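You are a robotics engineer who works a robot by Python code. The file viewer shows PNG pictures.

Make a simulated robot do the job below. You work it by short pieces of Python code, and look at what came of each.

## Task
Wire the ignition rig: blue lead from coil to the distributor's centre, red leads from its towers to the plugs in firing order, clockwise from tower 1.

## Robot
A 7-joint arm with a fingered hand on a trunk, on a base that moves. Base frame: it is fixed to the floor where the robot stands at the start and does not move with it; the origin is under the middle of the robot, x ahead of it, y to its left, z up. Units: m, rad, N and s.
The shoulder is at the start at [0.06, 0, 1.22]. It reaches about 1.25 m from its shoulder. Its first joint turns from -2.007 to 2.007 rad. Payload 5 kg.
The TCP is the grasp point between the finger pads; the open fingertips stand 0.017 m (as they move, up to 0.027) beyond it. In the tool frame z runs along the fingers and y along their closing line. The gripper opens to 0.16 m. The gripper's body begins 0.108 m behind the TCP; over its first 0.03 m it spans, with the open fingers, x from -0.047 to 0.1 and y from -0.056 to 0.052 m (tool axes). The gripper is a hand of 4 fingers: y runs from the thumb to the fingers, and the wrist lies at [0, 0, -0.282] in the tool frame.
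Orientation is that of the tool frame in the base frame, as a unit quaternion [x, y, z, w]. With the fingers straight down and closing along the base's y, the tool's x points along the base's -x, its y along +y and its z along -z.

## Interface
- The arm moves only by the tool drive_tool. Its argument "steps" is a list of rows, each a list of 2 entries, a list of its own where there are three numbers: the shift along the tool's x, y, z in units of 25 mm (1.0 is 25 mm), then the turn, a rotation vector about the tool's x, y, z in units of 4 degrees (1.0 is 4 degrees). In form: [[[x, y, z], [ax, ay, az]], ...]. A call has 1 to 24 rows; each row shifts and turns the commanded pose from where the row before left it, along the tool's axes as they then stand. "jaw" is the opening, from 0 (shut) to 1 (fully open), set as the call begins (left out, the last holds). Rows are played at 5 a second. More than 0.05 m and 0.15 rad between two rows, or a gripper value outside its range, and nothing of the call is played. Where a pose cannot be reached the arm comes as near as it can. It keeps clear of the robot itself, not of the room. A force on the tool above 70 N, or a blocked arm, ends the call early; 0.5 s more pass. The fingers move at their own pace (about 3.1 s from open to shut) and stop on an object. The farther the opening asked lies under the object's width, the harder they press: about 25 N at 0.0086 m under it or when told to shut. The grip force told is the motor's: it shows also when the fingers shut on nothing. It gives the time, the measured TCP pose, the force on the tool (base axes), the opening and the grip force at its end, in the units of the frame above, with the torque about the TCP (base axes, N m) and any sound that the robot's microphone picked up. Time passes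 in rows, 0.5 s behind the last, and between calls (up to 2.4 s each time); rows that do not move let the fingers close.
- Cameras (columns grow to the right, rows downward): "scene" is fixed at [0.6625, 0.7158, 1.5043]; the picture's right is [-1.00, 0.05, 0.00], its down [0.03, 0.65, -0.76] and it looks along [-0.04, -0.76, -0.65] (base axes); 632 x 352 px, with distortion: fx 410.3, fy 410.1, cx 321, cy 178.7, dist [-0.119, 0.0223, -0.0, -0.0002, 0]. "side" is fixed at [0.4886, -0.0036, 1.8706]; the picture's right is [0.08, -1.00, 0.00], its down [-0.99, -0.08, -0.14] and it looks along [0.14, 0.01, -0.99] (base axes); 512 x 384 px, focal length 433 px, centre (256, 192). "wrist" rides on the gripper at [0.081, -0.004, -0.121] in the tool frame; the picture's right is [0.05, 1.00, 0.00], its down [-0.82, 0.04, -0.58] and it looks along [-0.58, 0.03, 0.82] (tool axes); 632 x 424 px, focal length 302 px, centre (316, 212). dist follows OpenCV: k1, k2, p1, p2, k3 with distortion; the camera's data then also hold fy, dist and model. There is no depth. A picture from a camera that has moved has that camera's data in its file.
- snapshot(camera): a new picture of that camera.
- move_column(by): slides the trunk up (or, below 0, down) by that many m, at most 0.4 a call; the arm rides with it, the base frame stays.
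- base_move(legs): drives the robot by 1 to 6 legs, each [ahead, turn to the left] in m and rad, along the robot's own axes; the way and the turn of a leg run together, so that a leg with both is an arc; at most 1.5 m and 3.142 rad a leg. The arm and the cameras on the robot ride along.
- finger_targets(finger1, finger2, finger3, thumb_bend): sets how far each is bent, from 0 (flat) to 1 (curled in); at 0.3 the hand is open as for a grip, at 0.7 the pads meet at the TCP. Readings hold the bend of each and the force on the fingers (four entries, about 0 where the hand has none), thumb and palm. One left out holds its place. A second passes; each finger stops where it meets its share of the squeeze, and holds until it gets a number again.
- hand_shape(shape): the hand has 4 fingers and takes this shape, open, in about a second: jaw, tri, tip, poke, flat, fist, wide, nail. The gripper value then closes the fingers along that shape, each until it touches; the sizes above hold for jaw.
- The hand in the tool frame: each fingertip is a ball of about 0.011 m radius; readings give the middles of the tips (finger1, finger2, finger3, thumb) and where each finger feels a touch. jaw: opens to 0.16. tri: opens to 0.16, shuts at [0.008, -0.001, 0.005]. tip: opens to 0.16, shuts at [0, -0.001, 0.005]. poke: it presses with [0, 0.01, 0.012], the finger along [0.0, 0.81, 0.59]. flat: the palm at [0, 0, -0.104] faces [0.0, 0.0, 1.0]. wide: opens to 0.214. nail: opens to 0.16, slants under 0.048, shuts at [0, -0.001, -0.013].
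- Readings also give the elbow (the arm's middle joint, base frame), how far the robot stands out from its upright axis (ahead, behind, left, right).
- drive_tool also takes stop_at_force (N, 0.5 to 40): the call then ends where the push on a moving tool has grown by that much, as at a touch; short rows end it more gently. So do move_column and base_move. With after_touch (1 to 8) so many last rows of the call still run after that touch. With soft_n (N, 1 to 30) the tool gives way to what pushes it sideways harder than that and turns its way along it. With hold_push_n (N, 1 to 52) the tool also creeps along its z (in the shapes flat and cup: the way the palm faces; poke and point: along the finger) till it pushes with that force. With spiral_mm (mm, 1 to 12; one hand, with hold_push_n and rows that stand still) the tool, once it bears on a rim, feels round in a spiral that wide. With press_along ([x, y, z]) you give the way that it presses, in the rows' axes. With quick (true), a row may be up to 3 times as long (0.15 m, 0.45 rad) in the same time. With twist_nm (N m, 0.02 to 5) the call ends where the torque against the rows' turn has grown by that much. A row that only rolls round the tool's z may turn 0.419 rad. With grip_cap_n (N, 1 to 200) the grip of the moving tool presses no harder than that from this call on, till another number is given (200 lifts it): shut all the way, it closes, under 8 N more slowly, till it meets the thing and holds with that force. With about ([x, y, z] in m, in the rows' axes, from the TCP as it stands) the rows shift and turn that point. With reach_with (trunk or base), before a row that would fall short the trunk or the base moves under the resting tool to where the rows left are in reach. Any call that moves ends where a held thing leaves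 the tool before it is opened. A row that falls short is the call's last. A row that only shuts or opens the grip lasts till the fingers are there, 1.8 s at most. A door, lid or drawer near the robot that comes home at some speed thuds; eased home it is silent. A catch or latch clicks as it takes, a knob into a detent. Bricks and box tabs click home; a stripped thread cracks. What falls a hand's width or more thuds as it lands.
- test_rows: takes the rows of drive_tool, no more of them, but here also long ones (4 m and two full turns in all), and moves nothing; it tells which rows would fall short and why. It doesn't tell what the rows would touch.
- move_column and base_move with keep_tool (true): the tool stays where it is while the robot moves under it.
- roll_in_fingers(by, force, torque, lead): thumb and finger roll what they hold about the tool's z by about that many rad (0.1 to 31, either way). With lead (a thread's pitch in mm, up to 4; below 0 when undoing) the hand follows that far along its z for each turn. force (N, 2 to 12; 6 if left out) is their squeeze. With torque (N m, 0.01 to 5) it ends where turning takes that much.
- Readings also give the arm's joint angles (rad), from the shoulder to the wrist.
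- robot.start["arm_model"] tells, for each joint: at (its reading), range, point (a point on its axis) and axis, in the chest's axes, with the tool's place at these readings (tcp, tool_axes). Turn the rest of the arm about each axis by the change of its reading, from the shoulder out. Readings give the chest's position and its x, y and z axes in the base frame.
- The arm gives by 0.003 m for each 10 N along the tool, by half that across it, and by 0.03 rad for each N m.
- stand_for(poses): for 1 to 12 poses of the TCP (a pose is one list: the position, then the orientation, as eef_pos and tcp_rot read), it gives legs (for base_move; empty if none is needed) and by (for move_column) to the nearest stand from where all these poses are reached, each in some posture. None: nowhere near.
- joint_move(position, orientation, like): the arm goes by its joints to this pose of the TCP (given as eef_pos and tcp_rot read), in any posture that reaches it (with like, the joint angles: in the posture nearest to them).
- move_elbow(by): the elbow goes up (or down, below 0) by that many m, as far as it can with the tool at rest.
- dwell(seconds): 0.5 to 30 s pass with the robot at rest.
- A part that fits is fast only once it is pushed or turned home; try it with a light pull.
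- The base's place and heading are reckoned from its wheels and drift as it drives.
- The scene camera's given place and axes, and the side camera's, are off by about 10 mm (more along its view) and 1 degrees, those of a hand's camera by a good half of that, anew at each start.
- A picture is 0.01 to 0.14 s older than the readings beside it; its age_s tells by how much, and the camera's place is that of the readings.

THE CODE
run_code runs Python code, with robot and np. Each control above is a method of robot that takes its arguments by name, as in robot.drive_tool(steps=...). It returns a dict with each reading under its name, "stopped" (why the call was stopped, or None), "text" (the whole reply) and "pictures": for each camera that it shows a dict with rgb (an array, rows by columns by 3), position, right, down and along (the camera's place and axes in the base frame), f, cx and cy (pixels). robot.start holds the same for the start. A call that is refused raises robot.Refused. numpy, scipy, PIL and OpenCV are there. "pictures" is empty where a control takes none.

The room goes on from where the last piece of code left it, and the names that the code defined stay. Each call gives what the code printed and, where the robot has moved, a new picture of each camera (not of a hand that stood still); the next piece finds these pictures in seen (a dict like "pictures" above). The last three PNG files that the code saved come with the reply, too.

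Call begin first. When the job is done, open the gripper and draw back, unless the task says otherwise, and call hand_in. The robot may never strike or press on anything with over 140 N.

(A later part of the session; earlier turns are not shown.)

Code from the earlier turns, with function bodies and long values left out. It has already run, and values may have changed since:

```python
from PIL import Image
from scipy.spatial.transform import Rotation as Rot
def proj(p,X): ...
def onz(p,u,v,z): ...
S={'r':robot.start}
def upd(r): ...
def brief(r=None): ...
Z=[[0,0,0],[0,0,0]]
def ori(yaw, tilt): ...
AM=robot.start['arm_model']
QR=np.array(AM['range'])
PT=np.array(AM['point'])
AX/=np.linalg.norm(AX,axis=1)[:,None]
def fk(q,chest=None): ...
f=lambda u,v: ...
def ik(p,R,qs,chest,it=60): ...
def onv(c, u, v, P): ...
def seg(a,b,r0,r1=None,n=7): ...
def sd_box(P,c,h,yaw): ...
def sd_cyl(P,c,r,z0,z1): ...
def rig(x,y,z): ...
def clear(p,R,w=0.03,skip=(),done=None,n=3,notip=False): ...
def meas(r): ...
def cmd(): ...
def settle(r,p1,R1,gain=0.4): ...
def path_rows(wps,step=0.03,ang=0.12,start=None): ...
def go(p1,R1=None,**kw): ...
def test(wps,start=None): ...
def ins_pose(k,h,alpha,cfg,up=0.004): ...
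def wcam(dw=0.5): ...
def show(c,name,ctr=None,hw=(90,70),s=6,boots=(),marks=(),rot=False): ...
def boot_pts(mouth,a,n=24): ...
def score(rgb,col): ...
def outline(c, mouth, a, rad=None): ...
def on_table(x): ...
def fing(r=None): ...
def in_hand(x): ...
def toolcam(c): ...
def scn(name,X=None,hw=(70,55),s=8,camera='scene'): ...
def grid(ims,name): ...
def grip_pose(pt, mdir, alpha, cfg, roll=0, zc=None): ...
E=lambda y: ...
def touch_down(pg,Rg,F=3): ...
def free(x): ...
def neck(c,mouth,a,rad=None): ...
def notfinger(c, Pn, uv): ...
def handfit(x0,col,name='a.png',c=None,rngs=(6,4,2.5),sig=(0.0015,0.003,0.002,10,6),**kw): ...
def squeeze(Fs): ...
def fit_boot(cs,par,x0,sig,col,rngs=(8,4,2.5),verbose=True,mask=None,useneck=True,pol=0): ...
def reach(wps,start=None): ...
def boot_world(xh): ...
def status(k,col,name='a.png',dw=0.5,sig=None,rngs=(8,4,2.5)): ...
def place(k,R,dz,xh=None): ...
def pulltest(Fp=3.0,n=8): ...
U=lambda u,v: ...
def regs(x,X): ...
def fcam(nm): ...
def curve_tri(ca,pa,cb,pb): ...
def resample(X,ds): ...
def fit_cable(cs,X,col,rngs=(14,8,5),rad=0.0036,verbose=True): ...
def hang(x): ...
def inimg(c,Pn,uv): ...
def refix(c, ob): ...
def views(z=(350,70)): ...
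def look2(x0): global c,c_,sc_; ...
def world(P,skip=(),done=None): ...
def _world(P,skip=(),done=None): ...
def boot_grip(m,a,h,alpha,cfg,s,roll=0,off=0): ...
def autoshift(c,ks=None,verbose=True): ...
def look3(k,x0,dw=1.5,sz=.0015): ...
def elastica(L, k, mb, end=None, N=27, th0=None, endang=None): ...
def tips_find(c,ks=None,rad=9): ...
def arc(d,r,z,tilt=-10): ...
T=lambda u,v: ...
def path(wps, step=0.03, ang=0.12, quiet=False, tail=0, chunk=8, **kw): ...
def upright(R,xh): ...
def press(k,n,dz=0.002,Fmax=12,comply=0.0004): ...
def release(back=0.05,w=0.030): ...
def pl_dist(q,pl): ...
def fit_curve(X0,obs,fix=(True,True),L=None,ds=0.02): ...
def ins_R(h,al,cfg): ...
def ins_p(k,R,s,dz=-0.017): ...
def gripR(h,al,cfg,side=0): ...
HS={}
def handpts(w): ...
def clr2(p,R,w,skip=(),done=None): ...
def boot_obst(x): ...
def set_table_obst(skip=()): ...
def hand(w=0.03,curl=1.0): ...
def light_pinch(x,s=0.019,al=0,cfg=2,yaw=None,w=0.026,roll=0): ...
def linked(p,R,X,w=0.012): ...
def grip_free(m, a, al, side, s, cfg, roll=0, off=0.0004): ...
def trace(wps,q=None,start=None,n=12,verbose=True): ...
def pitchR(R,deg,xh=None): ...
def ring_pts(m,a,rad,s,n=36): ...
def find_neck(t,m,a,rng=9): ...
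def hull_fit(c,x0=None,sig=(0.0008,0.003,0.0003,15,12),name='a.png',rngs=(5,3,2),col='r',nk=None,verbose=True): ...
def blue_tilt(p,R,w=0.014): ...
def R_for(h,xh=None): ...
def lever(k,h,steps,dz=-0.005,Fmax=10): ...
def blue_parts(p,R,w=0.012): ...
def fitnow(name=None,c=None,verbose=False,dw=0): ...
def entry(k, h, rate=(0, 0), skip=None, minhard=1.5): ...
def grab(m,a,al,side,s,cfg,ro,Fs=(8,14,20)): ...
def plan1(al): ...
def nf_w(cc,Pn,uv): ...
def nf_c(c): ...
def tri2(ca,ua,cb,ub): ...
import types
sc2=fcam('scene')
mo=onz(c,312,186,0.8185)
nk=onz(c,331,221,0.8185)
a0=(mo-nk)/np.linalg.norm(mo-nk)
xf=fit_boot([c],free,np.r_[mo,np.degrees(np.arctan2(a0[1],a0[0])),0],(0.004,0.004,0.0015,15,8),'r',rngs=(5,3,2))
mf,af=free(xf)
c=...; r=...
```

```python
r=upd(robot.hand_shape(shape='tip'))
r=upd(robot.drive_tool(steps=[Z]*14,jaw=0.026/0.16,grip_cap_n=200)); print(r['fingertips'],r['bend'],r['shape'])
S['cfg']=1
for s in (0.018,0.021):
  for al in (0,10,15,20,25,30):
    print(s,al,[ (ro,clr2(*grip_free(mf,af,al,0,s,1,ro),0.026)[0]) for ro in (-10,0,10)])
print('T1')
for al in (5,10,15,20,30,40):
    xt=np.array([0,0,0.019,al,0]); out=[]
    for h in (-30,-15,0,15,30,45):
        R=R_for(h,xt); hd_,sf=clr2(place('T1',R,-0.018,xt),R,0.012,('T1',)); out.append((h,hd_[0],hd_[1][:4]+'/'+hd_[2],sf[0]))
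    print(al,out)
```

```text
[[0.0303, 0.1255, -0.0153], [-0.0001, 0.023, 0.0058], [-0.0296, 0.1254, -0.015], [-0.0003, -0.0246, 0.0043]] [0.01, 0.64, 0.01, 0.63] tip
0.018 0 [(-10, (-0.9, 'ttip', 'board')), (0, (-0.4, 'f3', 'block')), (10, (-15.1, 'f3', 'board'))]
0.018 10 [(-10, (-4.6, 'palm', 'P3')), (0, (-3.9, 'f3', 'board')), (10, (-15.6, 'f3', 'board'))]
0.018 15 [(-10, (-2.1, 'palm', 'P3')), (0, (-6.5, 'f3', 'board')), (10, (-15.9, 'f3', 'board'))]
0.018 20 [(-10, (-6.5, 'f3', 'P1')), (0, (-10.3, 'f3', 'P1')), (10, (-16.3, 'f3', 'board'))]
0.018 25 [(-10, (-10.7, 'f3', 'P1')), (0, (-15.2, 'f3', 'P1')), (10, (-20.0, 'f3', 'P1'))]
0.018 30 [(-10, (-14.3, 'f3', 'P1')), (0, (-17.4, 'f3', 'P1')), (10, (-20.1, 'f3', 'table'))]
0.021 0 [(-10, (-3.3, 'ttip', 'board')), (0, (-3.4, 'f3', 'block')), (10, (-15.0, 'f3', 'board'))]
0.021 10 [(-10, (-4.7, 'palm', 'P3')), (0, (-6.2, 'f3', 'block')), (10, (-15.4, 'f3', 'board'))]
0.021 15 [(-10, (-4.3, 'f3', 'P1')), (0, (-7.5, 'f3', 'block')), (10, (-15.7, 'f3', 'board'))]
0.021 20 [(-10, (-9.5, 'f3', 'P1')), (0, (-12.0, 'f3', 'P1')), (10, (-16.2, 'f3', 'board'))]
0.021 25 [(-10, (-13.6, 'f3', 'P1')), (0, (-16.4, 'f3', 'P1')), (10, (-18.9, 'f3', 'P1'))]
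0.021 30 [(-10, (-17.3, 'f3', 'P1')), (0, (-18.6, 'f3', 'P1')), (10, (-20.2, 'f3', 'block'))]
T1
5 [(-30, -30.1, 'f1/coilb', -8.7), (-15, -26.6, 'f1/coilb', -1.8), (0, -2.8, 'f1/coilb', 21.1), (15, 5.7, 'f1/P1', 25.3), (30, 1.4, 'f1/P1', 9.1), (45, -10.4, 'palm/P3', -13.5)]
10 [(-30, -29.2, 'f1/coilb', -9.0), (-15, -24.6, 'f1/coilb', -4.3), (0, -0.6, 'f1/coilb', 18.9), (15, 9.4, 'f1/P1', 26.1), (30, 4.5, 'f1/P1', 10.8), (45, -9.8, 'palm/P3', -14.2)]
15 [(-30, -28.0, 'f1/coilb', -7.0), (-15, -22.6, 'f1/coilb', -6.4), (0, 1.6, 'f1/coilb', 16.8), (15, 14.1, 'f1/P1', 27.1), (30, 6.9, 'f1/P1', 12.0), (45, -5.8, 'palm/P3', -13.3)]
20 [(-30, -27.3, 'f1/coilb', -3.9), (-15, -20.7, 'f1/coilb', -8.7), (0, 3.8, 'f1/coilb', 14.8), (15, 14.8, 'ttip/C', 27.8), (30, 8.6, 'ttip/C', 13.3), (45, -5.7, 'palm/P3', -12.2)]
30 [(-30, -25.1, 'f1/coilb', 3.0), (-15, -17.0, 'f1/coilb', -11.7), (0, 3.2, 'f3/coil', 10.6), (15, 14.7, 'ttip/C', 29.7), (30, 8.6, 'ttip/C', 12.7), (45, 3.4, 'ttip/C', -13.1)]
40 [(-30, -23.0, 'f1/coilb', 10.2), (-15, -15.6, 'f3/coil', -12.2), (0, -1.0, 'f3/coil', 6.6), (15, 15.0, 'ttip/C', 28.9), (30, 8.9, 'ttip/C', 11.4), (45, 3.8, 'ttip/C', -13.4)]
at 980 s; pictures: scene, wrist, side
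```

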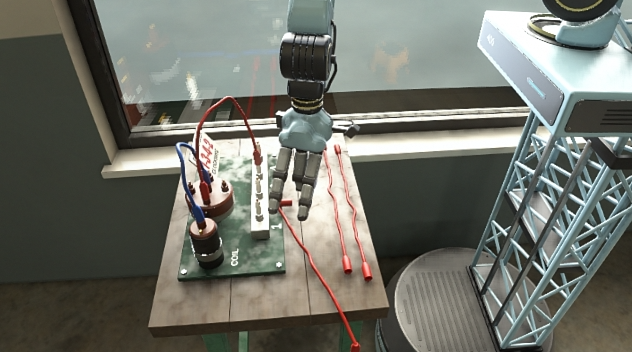

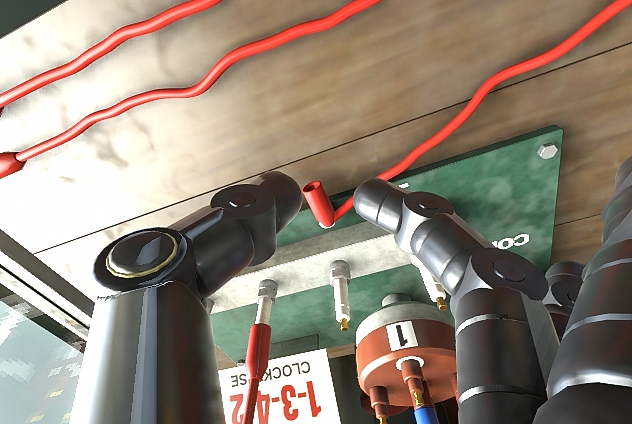

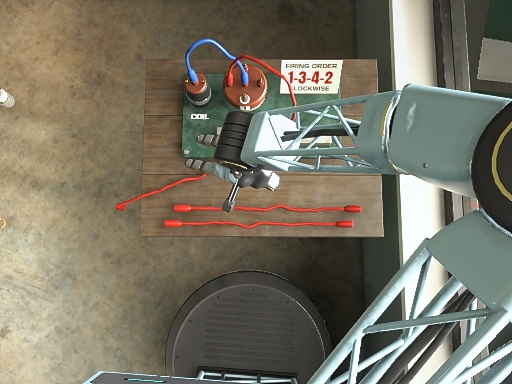

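```python
S['curl']=0; HS.clear()
res=[]
for s in (0.016,0.018,0.020):
  for al in (5,10,15,20,25,30):
    best=[]
    for ro in (-10,-5,0,5):
      for sdg in (-20,-15,-10,-5,0,5,10,15):
        pg,Rg=grip_free(mf,af,al,sdg,s,1,ro); hd_,sf=clr2(pg,Rg,0.026); best.append((min(hd_[0],sf[0]),ro,sdg,hd_,sf))
    best.sort(reverse=True); print(s,al,best[0],'| side0',[b for b in best if b[2]==0][0][:4])
S['curl']=1; HS.clear()
```

```text
0.016 5 (3.6, 0, -5, (3.6, 'ftip', 'board'), (20.4, 'palm', 'r2')) | side0 (3.0, 5, 0, (3.0, 'ttip', 'board'))
0.016 10 (3.5, 0, 0, (3.5, 'ttip', 'board'), (5.3, 'wrist', 'r2')) | side0 (3.5, 0, 0, (3.5, 'ttip', 'board'))
0.016 15 (0.8, 5, 10, (0.8, 'ttip', 'board'), (4.4, 'wrist', 'r2')) | side0 (-3.8, 5, 0, (-3.4, 'f3', 'P1'))
0.016 20 (-4.6, 5, 15, (-0.4, 'f3', 'P1'), (-4.6, 'wrist', 'r2')) | side0 (-24.3, 5, 0, (-9.3, 'f3', 'P1'))
0.016 25 (-17.1, 5, 15, (-9.5, 'f3', 'P1'), (-17.1, 'wrist', 'r2')) | side0 (-42.3, 5, 0, (-14.9, 'f3', 'P1'))
0.016 30 (-28.7, 5, 15, (-14.2, 'f3', 'P1'), (-28.7, 'wrist', 'r2')) | side0 (-50.7, -10, 0, (-13.8, 'f3', 'P1'))
0.018 5 (2.0, -5, -5, (2.0, 'ttip', 'board'), (10.5, 'palm', 'r2')) | side0 (1.2, 5, 0, (1.2, 'ttip', 'board'))
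0.018 10 (2.0, 0, 0, (2.0, 'ttip', 'board'), (3.6, 'wrist', 'r2')) | side0 (2.0, 0, 0, (2.0, 'ttip', 'board'))
0.018 15 (-1.1, 5, 10, (-1.1, 'ttip', 'board'), (2.9, 'wrist', 'r2')) | side0 (-5.4, 5, 0, (-5.1, 'f3', 'P1'))
0.018 20 (-6.0, 5, 15, (-2.1, 'f3', 'P1'), (-6.0, 'wrist', 'r2')) | side0 (-25.8, 5, 0, (-11.3, 'f3', 'P1'))
0.018 25 (-18.4, 5, 15, (-10.8, 'f3', 'P1'), (-18.4, 'wrist', 'r2')) | side0 (-43.7, 5, 0, (-16.1, 'f3', 'P1'))
0.018 30 (-29.9, 5, 15, (-14.9, 'f3', 'P1'), (-29.9, 'wrist', 'r2')) | side0 (-49.2, -10, 0, (-15.4, 'f3', 'P1'))
0.02 5 (0.4, -5, -5, (0.4, 'ftip', 'board'), (9.1, 'palm', 'r2')) | side0 (-0.4, 5, 0, (-0.4, 'ttip', 'board'))
0.02 10 (-0.0, 5, 0, (-0.0, 'f3', 'P1'), (14.0, 'wrist', 'r2')) | side0 (-0.0, 5, 0, (-0.0, 'f3', 'P1'))
0.02 15 (-1.3, 5, 15, (-1.3, 'ttip', 'board'), (6.3, 'wrist', 'r2')) | side0 (-7.1, 5, 0, (-6.9, 'f3', 'P1'))
0.02 20 (-7.5, 5, 15, (-4.1, 'f3', 'P1'), (-7.5, 'wrist', 'r2')) | side0 (-27.2, 5, 0, (-13.2, 'f3', 'P1'))
0.02 25 (-19.7, 5, 15, (-11.5, 'f3', 'P1'), (-19.7, 'wrist', 'r2')) | side0 (-45.2, 5, 0, (-16.4, 'f3', 'P1'))
0.02 30 (-31.1, 5, 15, (-16.0, 'f3', 'P1'), (-31.1, 'wrist', 'r2')) | side0 (-47.8, -10, 0, (-16.0, 'f3', 'P1'))
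at 980 s; pictures: none, as the robot has not moved
```

```python
print([ (j['range']) for j in robot.start['arm_model']['joints']] if 'joints' in robot.start['arm_model'] else robot.start['arm_model'].keys())
S['curl']=0; HS.clear()
for al,sdg in ((7,0),(7,-10),(7,-20),(0,-20)):
    pg,Rg=grip_free(mf,af,al,sdg,0.017,1,0); print(al,sdg,'heading',np.degrees(np.arctan2(-Rg[0,1],Rg[1,1])).round(1),clr2(pg,Rg,0.026))
    trace([(pg-Rg[:,2]*0.04,Rg),(pg,Rg)]); print(reach([(pg-Rg[:,2]*0.04,Rg),(pg,Rg)]))
S['curl']=1; HS.clear()
```

```text
dict_keys(['at', 'range', 'point', 'axis', 'slides', 'tcp', 'tool_axes'])
7 0 heading 5.9 ((2.3, 'ttip', 'board'), (17.7, 'wrist', 'r2'))
   [0.72 0.01 0.87] q [ 0.9   1.26  1.06  2.06  1.47 -0.89 -3.  ] elbow [ 0.51 -0.35  1.47] err 238.8
   [0.72 0.01 0.83] q [-0.44  1.13 -0.49  1.96  1.2   0.48 -2.65] elbow [0.61 0.18 1.52] err 238.8
REACH: would fall short: row 1, 2, 3 (row 1: joint 7 at its end (1 is at the shoulder); short by 0.038 m and 0.244 rad; another posture of the arm reaches the last pose; with reach_with the robot looks for a place from which the rows are in reach)
False
7 -10 heading -4.1 ((-5.6, 'f3', 'P1'), (15.3, 'wrist', 'r2'))
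   [0.72 0.01 0.87] q [ 0.9   1.3   1.07  2.04  1.49 -0.93 -3.  ] elbow [ 0.51 -0.36  1.45] err 188.5
   [0.72 0.01 0.83] q [ 0.82  1.38  0.98  2.01  1.44 -0.91 -3.  ] elbow [ 0.55 -0.34  1.41] err 188.5
REACH: would fall short: row 1, 2 (row 1: joint 7 at its end (1 is at the shoulder); short by 0.076 m and 0.279 rad; another posture of the arm reaches the last pose; with reach_with the robot looks for a place from which the rows are in reach)
False
7 -20 heading -14.1 ((-15.6, 'f3', 'P1'), (13.9, 'wrist', 'r2'))
   [0.72 0.01 0.87] q [ 0.9   1.37  1.08  2.02  1.5  -0.99 -3.  ] elbow [ 0.52 -0.36  1.42] err 127.3
   [0.72 0.01 0.83] q [ 0.85  1.46  1.02  1.99  1.44 -0.99 -3.  ] elbow [ 0.54 -0.35  1.37] err 127.6
REACH: would fall short: row 1, 2 (row 1: joint 7 at its end (1 is at the shoulder); short by 0.076 m and 0.14 rad; another posture of the arm reaches the last pose; with reach_with the robot looks for a place from which the rows are in reach)
False
0 -20 heading -14.1 ((-11.3, 'f3', 'P1'), (34.0, 'palm', 'r2'))
   [0.72 0.01 0.87] q [ 0.44  1.04  0.52  2.1   1.57 -0.43 -3.  ] elbow [ 0.6  -0.17  1.56] err 23.6
   [0.72 0.01 0.83] q [ 0.27  1.06  0.32  2.05  1.57 -0.27 -3.  ] elbow [ 0.62 -0.11  1.55] err 23.6
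REACH: would fall short: row 1, 2 (row 1: joint 7 at its end (1 is at the shoulder); short by 0.069 m and 0.105 rad; another posture of the arm reaches the last pose; with reach_with the robot looks for a place from which the rows are in reach)
False
at 980 s; pictures: scene, wrist, side
```

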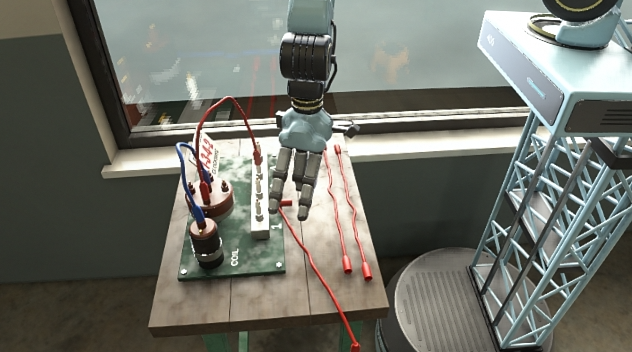

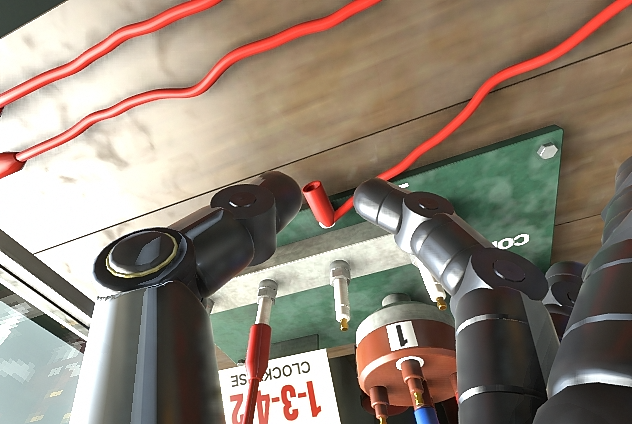

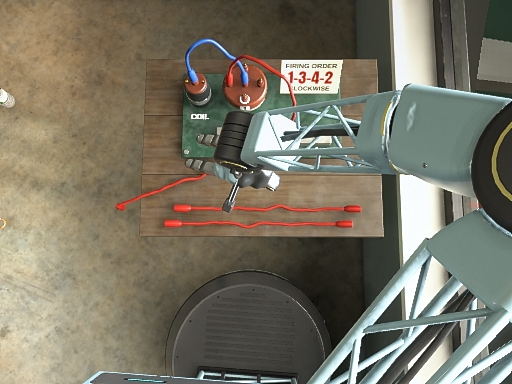

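```python
print(QR)
pg,Rg=grip_free(mf,af,7,0,0.017,1,0)
xt=np.array([0,0,0.017,7,0]); Rt=R_for(18,xt)
wpsT=[(pg+[-0.005,0.0,0.04],Rg),(np.array([0.74,0.04,0.94]),ori(12,35)),(np.array([0.78,0.04,0.975]),Rt),(place('T1',Rt,0.01,xt),Rt),(place('T1',Rt,-0.018,xt),Rt)]
rng=np.random.default_rng(0); ch=S['r']['chest position']; sols=[]
for i in range(150):
    q0=rng.uniform(QR[:,0],QR[:,1])*0.9; q0[1]=abs(q0[1])*0.5+0.6; q0[3]=2.0; q0[0]*=0.4
    q,e=ik(pg,Rg,q0,ch,it=80)
    if e<1e-3:
        el=fk(q)[2][3]
        if el[2]>1.3 and el[1]>-0.3:
            q2,w=trace(wpsT,q=q,start=(pg,Rg),n=6,verbose=False); sols.append((round(w*1000,1),q.round(2),el.round(2),q2.round(2),fk(q2)[2][3].round(2)))
sols.sort(key=lambda s:(s[0]>2,s[1][4],s[2][1]))
for s in sols[:40]: print(s)
```

```text
[[-1.9548  1.9548]
 [-0.3142  2.7053]
 [-2.5656  2.5656]
 [ 0.0349  2.5656]
 [-2.8623  2.8623]
 [-2.0071  2.0071]
 [-3.002   3.002 ]]
(np.float64(0.1), array([-0.45,  1.87,  1.69,  2.02, -2.8 ,  0.65, -1.89]), array([ 0.63, -0.03,  1.55]), array([-0.7 ,  2.19,  1.34,  2.18, -2.58, -1.41, -2.05]), array([0.67, 0.08, 1.4 ]))
(np.float64(0.2), array([-0.36,  1.89, -1.6 ,  2.02, -2.78,  0.13,  1.82]), array([ 0.63, -0.03,  1.55]), array([-0.55,  2.2 , -1.89,  2.18, -2.58, -1.91,  1.57]), array([0.67, 0.05, 1.41]))
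(np.float64(0.1), array([-1.45,  1.28, -1.88,  2.02, -2.78,  0.92, -0.76]), array([ 0.63, -0.03,  1.55]), array([-1.73,  1.61, -2.25,  2.18, -2.52, -1.15, -0.91]), array([0.67, 0.09, 1.4 ]))
(np.float64(0.1), array([-0.8 ,  1.88, -1.27,  2.02, -2.59,  0.48,  2.84]), array([ 0.63, -0.03,  1.55]), array([-1.06,  2.2 , -1.62,  2.18, -2.36, -1.58,  2.68]), array([0.67, 0.08, 1.4 ]))
(np.float64(0.1), array([-1.18,  1.92,  0.17,  2.02, -2.53, -0.63,  2.02]), array([ 0.63, -0.04,  1.55]), array([-0.32,  2.56,  0.76,  2.18, -2.82, -2.  ,  0.7 ]), array([ 0.49, -0.39,  1.25]))
(np.float64(0.2), array([-0.37,  1.91, -2.17,  2.02, -2.53, -0.71,  0.32]), array([ 0.63, -0.04,  1.55]), array([ 0.58,  2.63, -1.52,  2.18, -2.83, -1.99, -1.11]), array([ 0.45, -0.41,  1.21]))
(np.float64(0.1), array([-0.95,  1.91, -0.28,  2.02, -2.5 ,  0.34, -1.34]), array([ 0.63, -0.04,  1.55]), array([-1.22,  2.22, -0.64,  2.18, -2.21, -1.72, -1.57]), array([0.67, 0.08, 1.4 ]))
(np.float64(0.1), array([-0.64,  1.4 , -0.17,  2.02, -2.45,  1.11,  1.1 ]), array([ 0.63, -0.04,  1.55]), array([-0.91,  1.72, -0.54,  2.18, -2.14, -0.96,  0.85]), array([0.67, 0.08, 1.4 ]))
(np.float64(0.1), array([-0.51,  2.03,  0.56,  2.02, -2.27, -0.02, -2.  ]), array([ 0.63, -0.03,  1.55]), array([-0.42,  2.32,  0.51,  2.18, -2.25, -1.96, -2.55]), array([ 0.67, -0.08,  1.42]))
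(np.float64(0.2), array([-0.49,  2.02,  0.58,  2.02, -2.22,  0.17,  0.85]), array([ 0.63, -0.04,  1.55]), array([-0.78,  2.34,  0.19,  2.18, -1.88, -1.9 ,  0.63]), array([0.67, 0.09, 1.4 ]))
(np.float64(0.1), array([-0.9 ,  2.13,  0.65,  2.02, -2.22,  0.19,  2.93]), array([ 0.63, -0.03,  1.55]), array([-1.2 ,  2.47,  0.26,  2.18, -1.95, -1.88,  2.85]), array([0.67, 0.11, 1.39]))
(np.float64(0.1), array([-0.18,  1.3 ,  0.61,  2.02, -2.02,  0.  , -0.02]), array([ 0.63, -0.04,  1.55]), array([-0.16,  1.59,  0.5 ,  2.18, -1.91, -1.96, -0.58]), array([ 0.67, -0.06,  1.42]))
(np.float64(0.2), array([-0.61,  1.59, -0.79,  2.02, -1.75, -0.18, -1.54]), array([ 0.63, -0.04,  1.55]), array([-0.28,  1.93, -0.64,  2.18, -1.82, -1.99, -2.37]), array([ 0.64, -0.2 ,  1.39]))
(np.float64(0.2), array([-0.42,  1.84, -0.46,  2.02, -1.74,  0.08,  1.78]), array([ 0.63, -0.04,  1.55]), array([-0.53,  2.13, -0.69,  2.18, -1.54, -1.94,  1.35]), array([0.68, 0.  , 1.41]))
(np.float64(0.2), array([-1.05,  2.41, -2.47,  2.02, -1.71,  0.22,  0.89]), array([ 0.63, -0.04,  1.55]), array([-0.92,  2.71, -2.5 ,  2.18, -1.64, -1.7 ,  0.2 ]), array([ 0.66, -0.11,  1.41]))
(np.float64(0.1), array([-0.79,  1.44,  0.89,  2.02, -1.65,  0.48,  0.46]), array([ 0.63, -0.04,  1.55]), array([-1.07,  1.75,  0.52,  2.18, -1.33, -1.59,  0.2 ]), array([0.67, 0.07, 1.4 ]))
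(np.float64(0.2), array([-1.12,  2.02, -1.38,  2.02, -1.53, -0.  ,  1.09]), array([ 0.63, -0.04,  1.55]), array([-1.09,  2.31, -1.48,  2.18, -1.42, -1.97,  0.52]), array([ 0.67, -0.06,  1.42]))
(np.float64(0.1), array([-0.17,  2.26,  1.35,  2.02, -1.43,  0.42, -0.49]), array([ 0.63, -0.04,  1.55]), array([-0.43,  2.58,  0.98,  2.18, -1.11, -1.65, -0.76]), array([0.67, 0.07, 1.4 ]))
(np.float64(0.1), array([-0.27,  1.82, -2.21,  2.02, -1.42, -0.53,  2.62]), array([ 0.63, -0.04,  1.55]), array([ 0.49,  2.38, -1.7 ,  2.18, -1.67, -2.  ,  1.39]), array([ 0.53, -0.36,  1.29]))
(np.float64(0.1), array([-0.51,  2.15, -1.84,  2.02, -1.1 ,  0.87,  2.08]), array([ 0.63, -0.04,  1.55]), array([-0.79,  2.47, -2.21,  2.18, -0.77, -1.2 ,  1.82]), array([0.67, 0.08, 1.4 ]))
(np.float64(0.2), array([-1.01,  1.8 ,  1.51,  2.02, -1.09, -0.37, -0.24]), array([ 0.63, -0.04,  1.55]), array([-0.43,  2.23,  1.87,  2.18, -1.26, -2.  , -1.31]), array([ 0.58, -0.3 ,  1.35]))
(np.float64(0.1), array([-0.29,  1.68, -1.24,  2.02, -1.07, -0.35,  0.87]), array([ 0.63, -0.04,  1.55]), array([ 0.26,  2.1 , -0.9 ,  2.18, -1.23, -2.  , -0.17]), array([ 0.59, -0.29,  1.35]))
(np.float64(0.2), array([-0.87,  2.35,  1.37,  2.02, -0.98,  0.14,  1.85]), array([ 0.63, -0.04,  1.55]), array([-1.09,  2.66,  1.04,  2.18, -0.69, -1.91,  1.55]), array([0.67, 0.05, 1.41]))
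(np.float64(0.2), array([-1.13,  1.52,  1.68,  2.02, -0.95, -0.22,  1.62]), array([ 0.63, -0.04,  1.55]), array([-0.74,  1.87,  1.88,  2.18, -1.03, -1.99,  0.71]), array([ 0.63, -0.22,  1.38]))
(np.float64(0.1), array([-0.95,  2.  ,  0.52,  2.02, -0.93, -0.18,  1.22]), array([ 0.63, -0.04,  1.55]), array([-0.62,  2.34,  0.67,  2.18, -0.99, -1.99,  0.38]), array([ 0.64, -0.19,  1.39]))
(np.float64(0.1), array([-1.32,  1.46,  1.11,  2.02, -0.93,  0.51, -0.48]), array([ 0.63, -0.04,  1.55]), array([-1.6 ,  1.78,  0.74,  2.18, -0.6 , -1.56, -0.73]), array([0.67, 0.08, 1.4 ]))
(np.float64(0.1), array([-1.25,  2.05,  0.7 ,  2.02, -0.89,  0.86,  1.05]), array([ 0.63, -0.04,  1.55]), array([-1.53,  2.36,  0.33,  2.18, -0.56, -1.21,  0.8 ]), array([0.67, 0.08, 1.4 ]))
(np.float64(0.1), array([-0.05,  1.4 , -0.89,  2.02, -0.84,  0.71,  0.39]), array([ 0.63, -0.04,  1.55]), array([-0.32,  1.71, -1.26,  2.18, -0.51, -1.36,  0.13]), array([0.67, 0.07, 1.4 ]))
(np.float64(0.1), array([-0.68,  1.94,  1.31,  2.02, -0.81,  0.85, -1.77]), array([ 0.63, -0.04,  1.55]), array([-0.93,  2.26,  0.96,  2.18, -0.52, -1.21, -2.02]), array([0.67, 0.07, 1.4 ]))
(np.float64(0.1), array([-0.93,  1.65, -1.47,  2.02, -0.77,  1.04,  0.5 ]), array([ 0.63, -0.04,  1.55]), array([-1.21,  1.97, -1.85,  2.18, -0.44, -1.03,  0.24]), array([0.67, 0.08, 1.4 ]))
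(np.float64(0.1), array([-1.19,  1.71, -0.85,  2.02, -0.73, -0.18,  0.06]), array([ 0.63, -0.04,  1.55]), array([-0.86,  2.04, -0.7 ,  2.18, -0.79, -1.99, -0.78]), array([ 0.64, -0.2 ,  1.39]))
(np.float64(0.2), array([-0.09,  2.01,  1.6 ,  2.02, -0.72, -0.38, -0.06]), array([ 0.63, -0.04,  1.55]), array([ 0.51,  2.46,  1.97,  2.18, -0.9 , -2.  , -1.15]), array([ 0.58, -0.31,  1.34]))
(np.float64(0.1), array([-0.28,  1.49, -1.9 ,  2.02, -0.7 , -0.58, -0.93]), array([ 0.63, -0.04,  1.55]), array([ 0.54,  2.09, -1.35,  2.18, -0.96, -2.  , -2.23]), array([ 0.5 , -0.38,  1.27]))
(np.float64(0.1), array([-0.25,  2.02, -1.33,  2.02, -0.69,  1.12,  0.34]), array([ 0.63, -0.04,  1.55]), array([-0.52,  2.34, -1.7 ,  2.18, -0.36, -0.95,  0.08]), array([0.67, 0.08, 1.4 ]))
(np.float64(0.2), array([-1.36,  2.04,  0.29,  2.02, -0.59,  1.14,  3.  ]), array([ 0.63, -0.  ,  1.56]), array([-1.48,  2.35,  0.08,  2.18, -0.68, -0.88,  2.99]), array([0.67, 0.04, 1.41]))
(np.float64(0.1), array([-1.17,  1.9 ,  0.16,  2.02, -0.52,  0.57,  0.85]), array([ 0.63, -0.04,  1.55]), array([-1.44,  2.22, -0.21,  2.18, -0.2 , -1.5 ,  0.6 ]), array([0.67, 0.08, 1.4 ]))
(np.float64(0.1), array([-0.37,  1.97, -1.1 ,  2.02, -0.43,  1.18,  2.22]), array([ 0.63, -0.04,  1.55]), array([-0.65,  2.29, -1.48,  2.18, -0.1 , -0.89,  1.96]), array([0.67, 0.08, 1.4 ]))
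(np.float64(0.2), array([-0.54,  2.24,  1.84,  2.02, -0.43,  1.08,  3.  ]), array([ 0.63, -0.01,  1.56]), array([-0.69,  2.56,  1.59,  2.18, -0.44, -0.95,  2.99]), array([0.67, 0.06, 1.41]))
(np.float64(0.1), array([-0.49,  2.28,  0.07,  2.02, -0.26,  0.78,  0.  ]), array([ 0.63, -0.04,  1.55]), array([-0.75,  2.59, -0.3 ,  2.18,  0.06, -1.29, -0.26]), array([0.67, 0.07, 1.4 ]))
(np.float64(0.1), array([-0.7 ,  1.44,  0.99,  2.02,  0.05, -0.5 ,  1.65]), array([ 0.63, -0.04,  1.55]), array([ 0.02,  1.97,  1.47,  2.18, -0.18, -2.  ,  0.44]), array([ 0.54, -0.35,  1.3 ]))
at 980 s; pictures: none, as the robot has not moved
```

```python
import dis,builtins
used={}
for k,v in list(globals().items()):
    if isinstance(v,types.FunctionType) and v.__globals__ is globals():
        def gl(co):
            s={i.argval for i in dis.get_instructions(co) if i.opname=='LOAD_GLOBAL'}
            for cc in co.co_consts:
                if isinstance(cc,types.CodeType): s|=gl(cc)
            return s
        for n_ in gl(v.__code__):
            if n_ in globals() and not isinstance(globals()[n_],(types.FunctionType,types.ModuleType)): used.setdefault(n_,[]).append(k)
for k,v in used.items(): print(k,v[:6])
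```

```text
S ['upd', 'pose', 'brief', 'grab', 'fk', 'hand']
Rot ['pose', 'rows_to', 'Rz', 'Ry', 'Rx', 'toolpose']
robot ['grab', 'f', 'path', 'test', 'wcam', 'scn']
Z ['grab', 'path', 'squeeze', '_path', 'release', 'light_pinch']
R_down ['ori']
M0p ['toolpose', 'mkcam', 'meas']
M0R ['toolpose', 'mkcam', 'meas']
CAL ['mkcam']
X0 ['BA']
V ['BA']
q0 ['fk']
AM ['fk']
AX ['fk']
PT ['fk']
QR ['ik', 'swivel_table']
XP ['rig', 'ins_pose', 'E', 'status', 'place', 'press']
RIGYAW ['rig', 'E', '_world']
OBST ['world', 'clr2', 'set_table_obst', 'blue_tilt', 'blue_parts']
PIN ['grip_pose', 'ins_pose', 'boot_grip', 'ins_p']
BL ['boot_pts', 'neck', 'elastica', 'find_neck', 'hull_fit']
BC ['boot_pts', 'outline', 'hull_fit']
BR ['boot_pts', 'outline', 'on_table', 'hull_fit']
SIGH ['status', 'lever', 'fitnow']
p0 ['mk']
FIX ['fcam']
names ['views', 'look2', '_world', 'look3', '_tf']
c ['look2', 'nf_w']
sc_ ['look2']
c_ ['look2']
DONE ['_world', '_tf']
HS ['handpts']
RB ['set_table_obst']
Rm ['nf_w']
pm ['nf_w']
at 980 s; pictures: none, as the robot has not moved
```

```python
Q_AT=np.array(AM['at'],float)
def fk(q,chest=None):
    R=np.eye(3);t=np.zeros(3); P_=[];A_=[]
    for i in range(7):
        P_.append(R@PT[i]+t);A_.append(R@AX[i])
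        Ri=Rot.from_rotvec(AX[i]*(q[i]-Q_AT[i])).as_matrix()
        t=t+R@(PT[i]-Ri@PT[i]); R=R@Ri
    c=np.array(S['r']['chest position']) if chest is None else np.array(chest)
    return R@np.array(AM['tcp'])+t+c,R@np.array(AM['tool_axes']).T,np.array(P_)+c,np.array(A_)
print(fk(S['r']['joint angles'])[0],S['r']['eef_pos'])
def postures(pg,Rg,wps,N=60,ymin=-0.3):
    rng=np.random.default_rng(0); ch=S['r']['chest position']; sols=[]
    for i in range(N):
        qs=rng.uniform(QR[:,0],QR[:,1])*0.9; qs[1]=1.1; qs[3]=2.0; qs[0]*=0.4; qs[2]*=0.4
        q,e=ik(pg,Rg,qs,ch,it=80)
        if e<1e-3:
            el=fk(q)[2][3]
            if el[2]>1.3 and el[1]>ymin:
                q2,w=trace(wps,q=q,start=(pg,Rg),n=6,verbose=False); sols.append((round(float(w)*1000,1),q.round(2),el.round(2),q2.round(2),fk(q2)[2][3].round(2)))
    sols.sort(key=lambda s:(s[0]>2,s[1][4],s[2][1]))
    return sols
for s_ in postures(pg,Rg,wpsT): print(*s_)
```

```text
[0.6655 0.0306 0.9102] [0.6657, 0.0294, 0.9101]
0.2 [-0.4   1.11 -0.45  1.96 -1.99 -0.44  0.52] [0.61 0.16 1.53] [-0.42  1.44 -0.44  2.12 -0.01 -1.85 -1.13] [0.64 0.19 1.36]
0.2 [-0.46  1.14 -0.51  1.96 -1.91 -0.5   0.47] [0.61 0.19 1.51] [-0.43  1.45 -0.45  2.12 -0.   -1.85 -1.13] [0.64 0.19 1.36]
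0.2 [-0.48  1.15 -0.54  1.96 -1.88 -0.53  0.46] [0.61 0.2  1.51] [-0.44  1.45 -0.46  2.12  0.01 -1.85 -1.11] [0.64 0.2  1.36]
0.2 [ 0.18  1.05  0.23  1.96 -0.8   0.3  -0.95] [ 0.63 -0.07  1.55] [-0.33  1.4  -0.36  2.12 -0.09 -1.84 -1.25] [0.66 0.15 1.38]
0.2 [ 0.04  1.04  0.08  1.96 -0.32  0.23 -1.36] [ 0.63 -0.02  1.56] [-0.03  1.33 -0.1   2.12 -0.33 -1.77 -1.57] [0.68 0.01 1.41]
0.2 [ 0.04  1.03  0.07  1.96 -0.3   0.23 -1.38] [ 0.63 -0.01  1.56] [-0.01  1.33 -0.09  2.12 -0.34 -1.77 -1.59] [0.68 0.   1.41]
0.2 [ 0.03  1.03  0.06  1.96 -0.28  0.23 -1.4 ] [ 0.63 -0.01  1.56] [ 0.    1.33 -0.08  2.12 -0.35 -1.76 -1.6 ] [ 0.68 -0.01  1.41]
0.2 [ 0.02  1.03  0.05  1.96 -0.23  0.23 -1.44] [ 0.63 -0.01  1.56] [ 0.03  1.33 -0.05  2.12 -0.37 -1.75 -1.63] [ 0.67 -0.02  1.42]
0.2 [ 0.01  1.03  0.03  1.96 -0.16  0.22 -1.51] [ 0.63 -0.    1.56] [ 0.09  1.33 -0.    2.12 -0.41 -1.73 -1.69] [ 0.67 -0.04  1.42]
0.2 [-0.01  1.03  0.02  1.96 -0.09  0.22 -1.57] [0.63 0.   1.56] [ 0.14  1.33  0.04  2.12 -0.44 -1.71 -1.74] [ 0.67 -0.07  1.42]
0.2 [-0.02  1.03  0.01  1.96 -0.05  0.22 -1.6 ] [0.63 0.01 1.56] [ 0.17  1.33  0.07  2.12 -0.46 -1.7  -1.76] [ 0.67 -0.08  1.42]
0.2 [-0.03  1.03 -0.01  1.96 -0.    0.22 -1.65] [0.63 0.01 1.56] [ 0.21  1.33  0.1   2.12 -0.48 -1.68 -1.8 ] [ 0.67 -0.1   1.41]
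0.2 [-0.05  1.03 -0.03  1.96  0.09  0.22 -1.73] [0.63 0.02 1.56] [ 0.28  1.34  0.16  2.12 -0.52 -1.64 -1.87] [ 0.66 -0.13  1.41]
0.2 [-0.1   1.04 -0.09  1.96  0.32  0.23 -1.94] [0.63 0.04 1.56] [ 0.45  1.38  0.31  2.12 -0.62 -1.54 -2.02] [ 0.63 -0.2   1.39]
0.1 [-0.12  1.04 -0.11  1.96  0.4   0.24 -2.01] [0.63 0.05 1.55] [ 0.51  1.4   0.36  2.12 -0.65 -1.5  -2.08] [ 0.62 -0.23  1.38]
0.1 [-0.14  1.04 -0.14  1.96  0.49  0.25 -2.09] [0.63 0.06 1.55] [ 0.57  1.43  0.41  2.12 -0.68 -1.46 -2.13] [ 0.61 -0.26  1.37]
0.1 [-0.16  1.04 -0.16  1.96  0.57  0.26 -2.16] [0.63 0.07 1.55] [ 0.63  1.46  0.46  2.12 -0.7  -1.41 -2.19] [ 0.59 -0.28  1.36]
0.2 [-0.21  1.05 -0.22  1.96  0.72  0.28 -2.29] [0.63 0.08 1.55] [ 0.74  1.52  0.55  2.12 -0.75 -1.32 -2.29] [ 0.56 -0.32  1.33]
0.1 [-0.29  1.07 -0.32  1.96  0.95  0.35 -2.47] [0.62 0.12 1.54] [ 0.91  1.63  0.68  2.12 -0.8  -1.17 -2.45] [ 0.51 -0.37  1.27]
0.1 [-0.44  1.13 -0.49  1.96  1.2   0.48 -2.65] [0.61 0.18 1.52] [ 1.25  1.98  0.92  2.12 -0.81 -0.8  -2.88] [ 0.35 -0.41  1.12]
0.1 [-0.45  1.13 -0.5   1.96  1.22  0.49 -2.66] [0.61 0.19 1.52] [ 1.25  1.98  0.92  2.12 -0.81 -0.8  -2.88] [ 0.35 -0.41  1.12]
0.1 [-0.47  1.14 -0.53  1.96  1.24  0.51 -2.68] [0.61 0.19 1.51] [ 1.25  1.99  0.92  2.12 -0.81 -0.79 -2.89] [ 0.35 -0.41  1.11]
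0.1 [ 0.52  1.2   0.64  1.96  1.77 -0.63  2.58] [ 0.61 -0.22  1.49] [ 1.46  2.24  1.01  2.12 -0.66 -0.56  3.  ] [ 0.26 -0.37  1.01]
0.1 [ 0.4   1.13  0.5   1.96  1.92 -0.5   2.51] [ 0.62 -0.16  1.52] [ 1.46  2.24  1.01  2.12 -0.66 -0.56  3.  ] [ 0.26 -0.37  1.01]
0.1 [ 0.38  1.12  0.47  1.96  1.95 -0.47  2.49] [ 0.62 -0.16  1.52] [ 1.46  2.24  1.01  2.12 -0.66 -0.56  3.  ] [ 0.26 -0.37  1.01]
0.2 [ 0.36  1.11  0.45  1.96  1.98 -0.46  2.47] [ 0.62 -0.15  1.52] [-0.09  1.34 -0.16  2.12  2.86  1.79  1.63] [0.67 0.04 1.41]
0.2 [ 0.36  1.11  0.44  1.96  1.99 -0.45  2.47] [ 0.62 -0.14  1.53] [-0.09  1.34 -0.16  2.12  2.86  1.79  1.63] [0.67 0.04 1.41]
0.2 [ 0.28  1.08  0.35  1.96  2.12 -0.38  2.37] [ 0.63 -0.11  1.54] [-0.09  1.34 -0.16  2.12  2.86  1.79  1.63] [0.67 0.04 1.41]
0.2 [ 0.23  1.07  0.3   1.96  2.21 -0.34  2.3 ] [ 0.63 -0.09  1.54] [-0.09  1.34 -0.16  2.12  2.86  1.79  1.63] [0.67 0.04 1.41]
0.2 [ 0.17  1.05  0.23  1.96  2.36 -0.3   2.18] [ 0.63 -0.07  1.55] [-0.09  1.34 -0.16  2.12  2.86  1.79  1.63] [0.67 0.04 1.41]
0.2 [ 0.14  1.05  0.18  1.96  2.48 -0.27  2.08] [ 0.63 -0.05  1.55] [-0.09  1.34 -0.16  2.12  2.86  1.79  1.63] [0.67 0.04 1.41]
0.2 [ 0.09  1.04  0.13  1.96  2.62 -0.25  1.96] [ 0.63 -0.04  1.55] [-0.09  1.34 -0.16  2.12  2.86  1.79  1.63] [0.67 0.04 1.41]
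0.2 [ 0.04  1.03  0.07  1.96  2.85 -0.23  1.76] [ 0.63 -0.01  1.56] [-0.09  1.34 -0.16  2.12  2.86  1.79  1.63] [0.67 0.04 1.41]
0.2 [ 0.04  1.03  0.07  1.96  2.85 -0.23  1.76] [ 0.63 -0.01  1.56] [-0.09  1.34 -0.16  2.12  2.86  1.79  1.63] [0.67 0.04 1.41]
0.2 [ 0.03  1.03  0.06  1.96  2.86 -0.23  1.74] [ 0.63 -0.01  1.56] [-0.09  1.34 -0.16  2.12  2.86  1.79  1.63] [0.67 0.04 1.41]
80.6 [-0.09  1.04 -0.08  1.96 -2.86 -0.23  1.24] [0.63 0.04 1.56] [ 1.95  2.71  0.98  2.12 -2.86  0.41 -1.48] [ 0.14 -0.19  0.88]
80.6 [-0.09  1.04 -0.08  1.96 -2.86 -0.23  1.24] [0.63 0.04 1.56] [ 1.95  2.71  0.98  2.12 -2.86  0.41 -1.48] [ 0.14 -0.19  0.88]
80.6 [-0.12  1.04 -0.11  1.96 -2.73 -0.24  1.12] [0.63 0.05 1.55] [ 1.95  2.71  0.98  2.12 -2.86  0.41 -1.48] [ 0.14 -0.19  0.88]
80.6 [-0.14  1.04 -0.13  1.96 -2.67 -0.24  1.07] [0.63 0.06 1.55] [ 1.95  2.71  0.98  2.12 -2.86  0.41 -1.48] [ 0.14 -0.19  0.88]
80.6 [-0.16  1.04 -0.16  1.96 -2.58 -0.26  0.99] [0.63 0.06 1.55] [ 1.95  2.71  0.98  2.12 -2.86  0.41 -1.48] [ 0.14 -0.19  0.88]
80.6 [-0.16  1.04 -0.16  1.96 -2.57 -0.26  0.98] [0.63 0.07 1.55] [ 1.95  2.71  0.98  2.12 -2.86  0.41 -1.48] [ 0.14 -0.19  0.88]
80.6 [-0.17  1.04 -0.17  1.96 -2.53 -0.26  0.95] [0.63 0.07 1.55] [ 1.95  2.71  0.98  2.12 -2.86  0.41 -1.48] [ 0.14 -0.19  0.88]
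80.6 [-0.17  1.04 -0.18  1.96 -2.53 -0.26  0.94] [0.63 0.07 1.55] [ 1.95  2.71  0.98  2.12 -2.86  0.41 -1.48] [ 0.14 -0.19  0.88]
80.6 [-0.18  1.04 -0.18  1.96 -2.52 -0.26  0.94] [0.63 0.07 1.55] [ 1.95  2.71  0.98  2.12 -2.86  0.41 -1.48] [ 0.14 -0.19  0.88]
80.6 [-0.29  1.07 -0.31  1.96 -2.2  -0.34  0.67] [0.62 0.12 1.54] [ 1.95  2.71  0.98  2.12 -2.86  0.41 -1.48] [ 0.14 -0.19  0.88]
80.6 [-0.38  1.1  -0.42  1.96 -2.02 -0.43  0.54] [0.62 0.16 1.53] [ 1.95  2.71  0.98  2.12 -2.86  0.41 -1.48] [ 0.14 -0.19  0.88]
80.6 [ 0.51  1.19  0.63  1.96 -1.35  0.62 -0.57] [ 0.61 -0.21  1.49] [ 1.95  2.71  0.98  2.12 -2.86  0.41 -1.48] [ 0.14 -0.19  0.88]
80.6 [ 0.47  1.17  0.58  1.96 -1.31  0.57 -0.59] [ 0.61 -0.2   1.5 ] [ 1.95  2.71  0.98  2.12 -2.86  0.41 -1.48] [ 0.14 -0.19  0.88]
80.6 [ 0.44  1.15  0.54  1.96 -1.27  0.53 -0.61] [ 0.62 -0.18  1.51] [ 1.95  2.71  0.98  2.12 -2.86  0.41 -1.48] [ 0.14 -0.19  0.88]
80.6 [ 0.4   1.13  0.49  1.96 -1.22  0.49 -0.64] [ 0.62 -0.16  1.52] [ 1.95  2.71  0.98  2.12 -2.86  0.41 -1.48] [ 0.14 -0.19  0.88]
80.6 [ 0.37  1.12  0.46  1.96 -1.18  0.47 -0.66] [ 0.62 -0.15  1.52] [ 1.95  2.71  0.98  2.12 -2.86  0.41 -1.48] [ 0.14 -0.19  0.88]
349.2 [-0.76  1.38 -0.89  1.96  1.56  0.9  -2.78] [0.56 0.32 1.4 ] [-1.22  2.   -0.97  2.37  2.86  1.52 -3.  ] [0.36 0.4  1.11]
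at 980 s; pictures: none, as the robot has not moved
```

```python
def jsweep(qa,qb,w=0.026,n=10):
    out=[]
    for t in np.linspace(0,1,n+1):
        q=np.array(qa)*(1-t)+np.array(qb)*t; p_,R_,P_,_=fk(q); hd_,sf=clr2(p_,R_,w); out.append((min(hd_,sf),p_.round(2),P_[3].round(2)))
    return min(out,key=lambda o:o[0][0]), min(o[2][1] for o in out)
def jmove(p1,R1,like,minclr=25,w=0.026):
    qb,e=ik(p1,R1,like,S['r']['chest position']); sw=jsweep(S['r']['joint angles'],qb,w); print(qb.round(2),e,sw)
    if sw[0][0][0]<minclr or e>1e-3: print('not moved'); return None
    Rr=np.array(R1); r0=S['r']
    # meas() maps readings to my calibrated tool frame; joint_move takes readings
    r=upd(robot.joint_move(position=[float(v) for v in p1],orientation=[float(v) for v in Rot.from_matrix(Rr).as_quat()],like=[float(v) for v in qb]))
    S['cmd']=meas(r); brief(r); print(r['joint angles'],r['elbow']); return r
r=go(np.array([0.63,0.06,0.99]),ori(-25,0),quiet=True); print(r['joint angles'])
r=jmove(np.array([0.65,0.06,0.99]),ori(6,-7),[0,0.9,0,2.15,0,0.2,-1.65])
```

```text
[0.648, 0.902, 0.904, 2.335, 1.745, -0.677, -2.911]
[-0.14  0.67 -0.01  2.2   0.03  0.39 -1.58] 3.1771415842636404e-07 (((70.9, 'ttip', 'P1'), array([0.71, 0.11, 0.97]), array([ 0.55, -0.11,  1.66])), np.float64(-0.22))
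pos [0.6488, 0.0613, 0.9887] q [-0.052, 0.997, -0.003, -0.061] F [0.4, 0.3, -0.6] T [0.01, 0.04, -0.01] open 0.0268 ff 0.1 stop None t 985.9
[-0.127, 0.67, 0.0, 2.203, 0.009, 0.391, -1.557] [0.5214, 0.0436, 1.703]
at 986 s; pictures: scene, wrist, side
```

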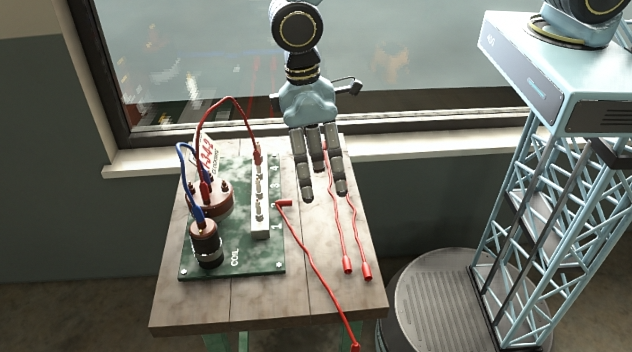

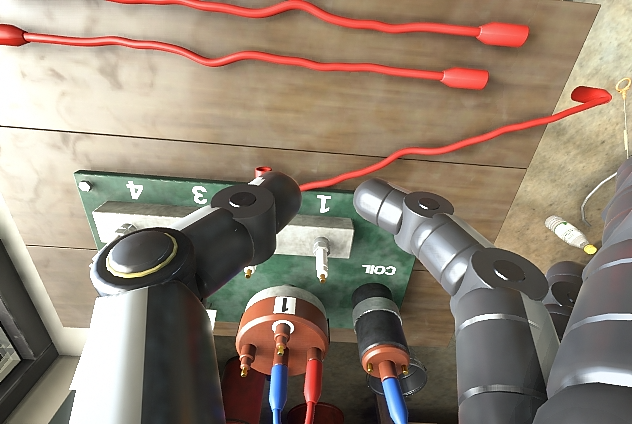

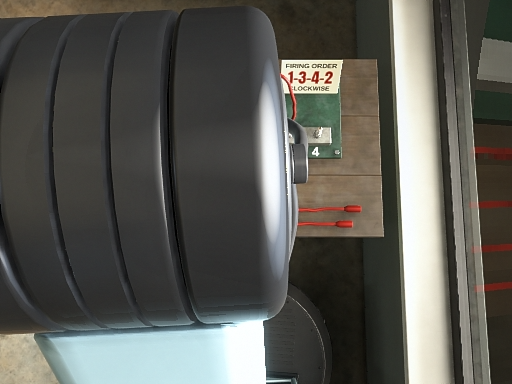

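```python
def pathclr(wps,w=0.026,skip=(),n=6,start=None):
    pp,RR=start or cmd(); out=[]
    for p_,R_ in wps:
        rv=Rot.from_matrix(R_@RR.T).as_rotvec(); L=[clr2(pp+(p_-pp)*t,Rot.from_rotvec(rv*t).as_matrix()@RR,w,skip) for t in np.linspace(0,1,n+1)[1:]]
        out.append((min(l[0] for l in L),min(l[1] for l in L))); pp,RR=p_,R_
    for o in out: print('   ',o)
    return min(o[0][0] for o in out),min(o[1][0] for o in out)
def setcurl(v): S['curl']=v; HS.clear()
setcurl(0)
wps=[(np.array([0.69,0.01,0.90]),Rg),(pg+[-0.004,0,0.035],Rg)]
trace(wps); pathclr(wps+[(pg,Rg)])
r=path(wps,step=0.025)
c=wcam(0.5)
xf=fit_boot([c],free,xf,(0.002,0.002,0.001,6,4),'r',rngs=(6,3,2),mask=nf_c(c)); mf,af=free(xf); print(mf,af)
show(c,'a.png',ctr=proj(c,mf-af*0.02),boots=[(mf,af)])
```

```text
[0.69 0.01 0.9 ] q [-0.02  0.87 -0.    2.1  -0.02  0.24 -1.63] elbow [0.59 0.01 1.63] err 0.1
   [0.72 0.01 0.86] q [-0.02  0.96 -0.    2.   -0.02  0.25 -1.63] elbow [0.61 0.01 1.59] err 0.1
    ((64.0, 'f3', 'P1'), (51.9, 'palm', 'r2'))
    ((21.7, 'f3', 'P1'), (26.5, 'palm', 'r2'))
    ((2.3, 'ttip', 'board'), (17.7, 'wrist', 'r2'))
pos [0.7191, 0.0088, 0.8627] q [-0.052, 0.998, -0.002, -0.038] F [-0.5, 0.1, 0.8] T [0.0, 0.02, -0.02] open 0.0268 ff 0.1 stop None t 987.7
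  err mm [ 1.2 -1.   1.4] deg [-0.03  0.24  0.07] q [-0.014, 0.96, 0.007, 1.998, -0.049, 0.258, -1.611] elbow [0.6115, 0.0072, 1.5878]
fit [   0.7045    0.0088    0.8197 -173.8358    4.1914] n [32] [9] med px 0.28
[0.7045 0.0088 0.8197] [-0.9916 -0.1071 -0.0731]
a.png origin 236 109 scale 6
at 988 s; pictures: scene, wrist, side, a.png
```

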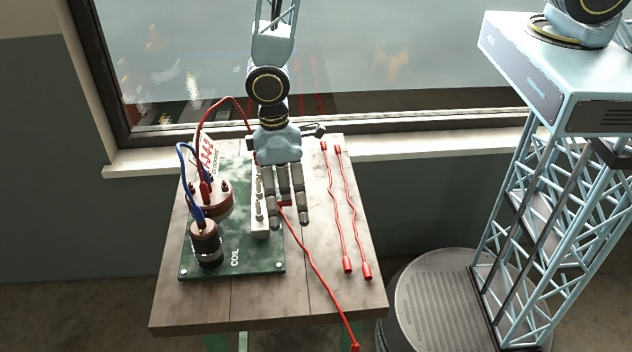

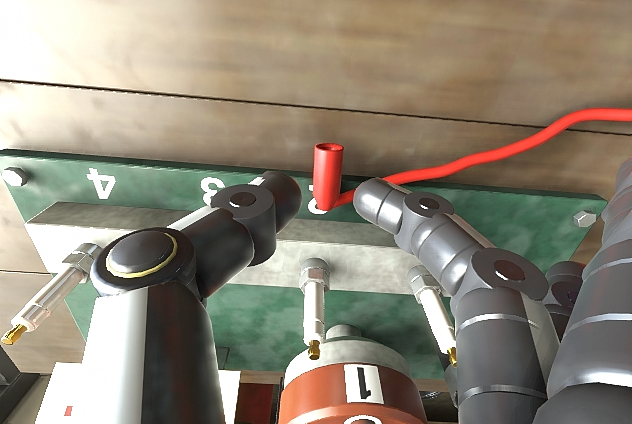

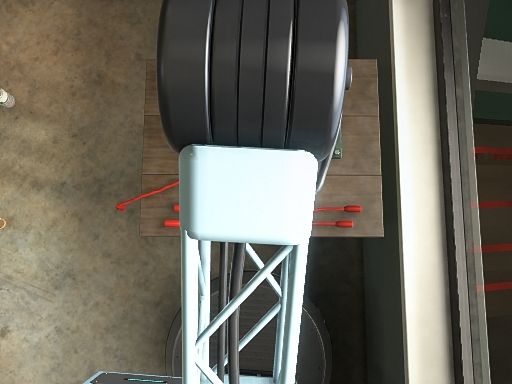

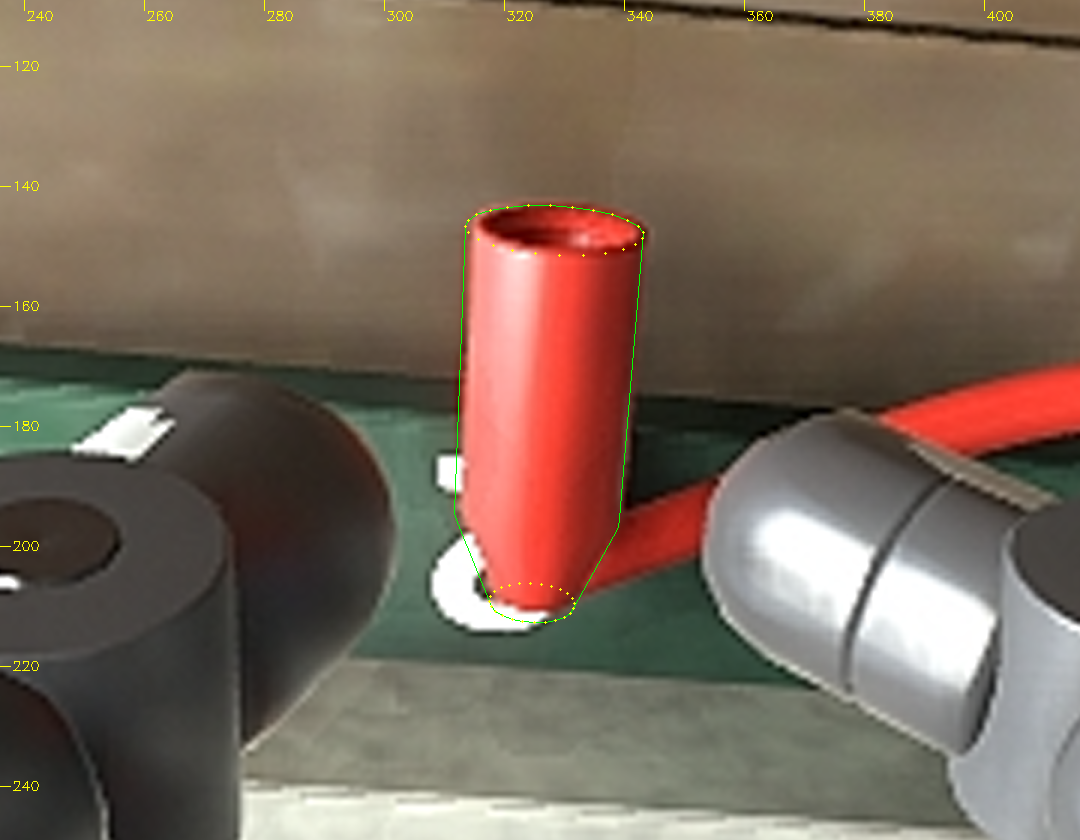

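```python
m1=mf+[0.0005,0,-0.0012]; S['cfg']=1
pg,Rg=grip_free(m1,af,9,0,0.0175,1,0,off=0.0); print(clr2(pg,Rg,0.026))
r=go(pg+[0,0,0.008],Rg,step=0.01,quiet=True)
r=go(pg,Rg,step=0.002,stop_at_force=3,tail=1,quiet=True); fing()
if not r['stopped']:
    r=upd(robot.drive_tool(steps=[Z]*8,jaw=0,grip_cap_n=3)); fing()
    gap=r['fingertips'][1][1]-r['fingertips'][3][1]; print('gap',round(gap*1000,1))
    S['xh']=np.array([0,0,0.0175,9,0])
    if gap>0.034:
        r=upd(robot.drive_tool(steps=[Z]*2,grip_cap_n=8))
        r=go(pg+[-0.012,0,0.03],Rg,step=0.008,quiet=True,grip_cap_n=14); squeeze((20,)); fitnow('a.png')
```

```text
((1.1, 'ttip', 'board'), (14.4, 'wrist', 'r2'))
  >> ["stopped in row 3: the force on the tool changed by as much as was asked; the commanded pose now lies on the row's line, as far along as the tool got"]
  tips [-0.0001, 0.023, 0.0058] [-0.0003, -0.0246, 0.0043] ff [0.0, 0.0, 0.0, 0.0, 2.2, 0.0] touch [None, None, None, [-0.0078, -0.0278, 0.0192]] mF None open 0.0256 grip 0.0
at 990 s; pictures: scene, wrist, side
```

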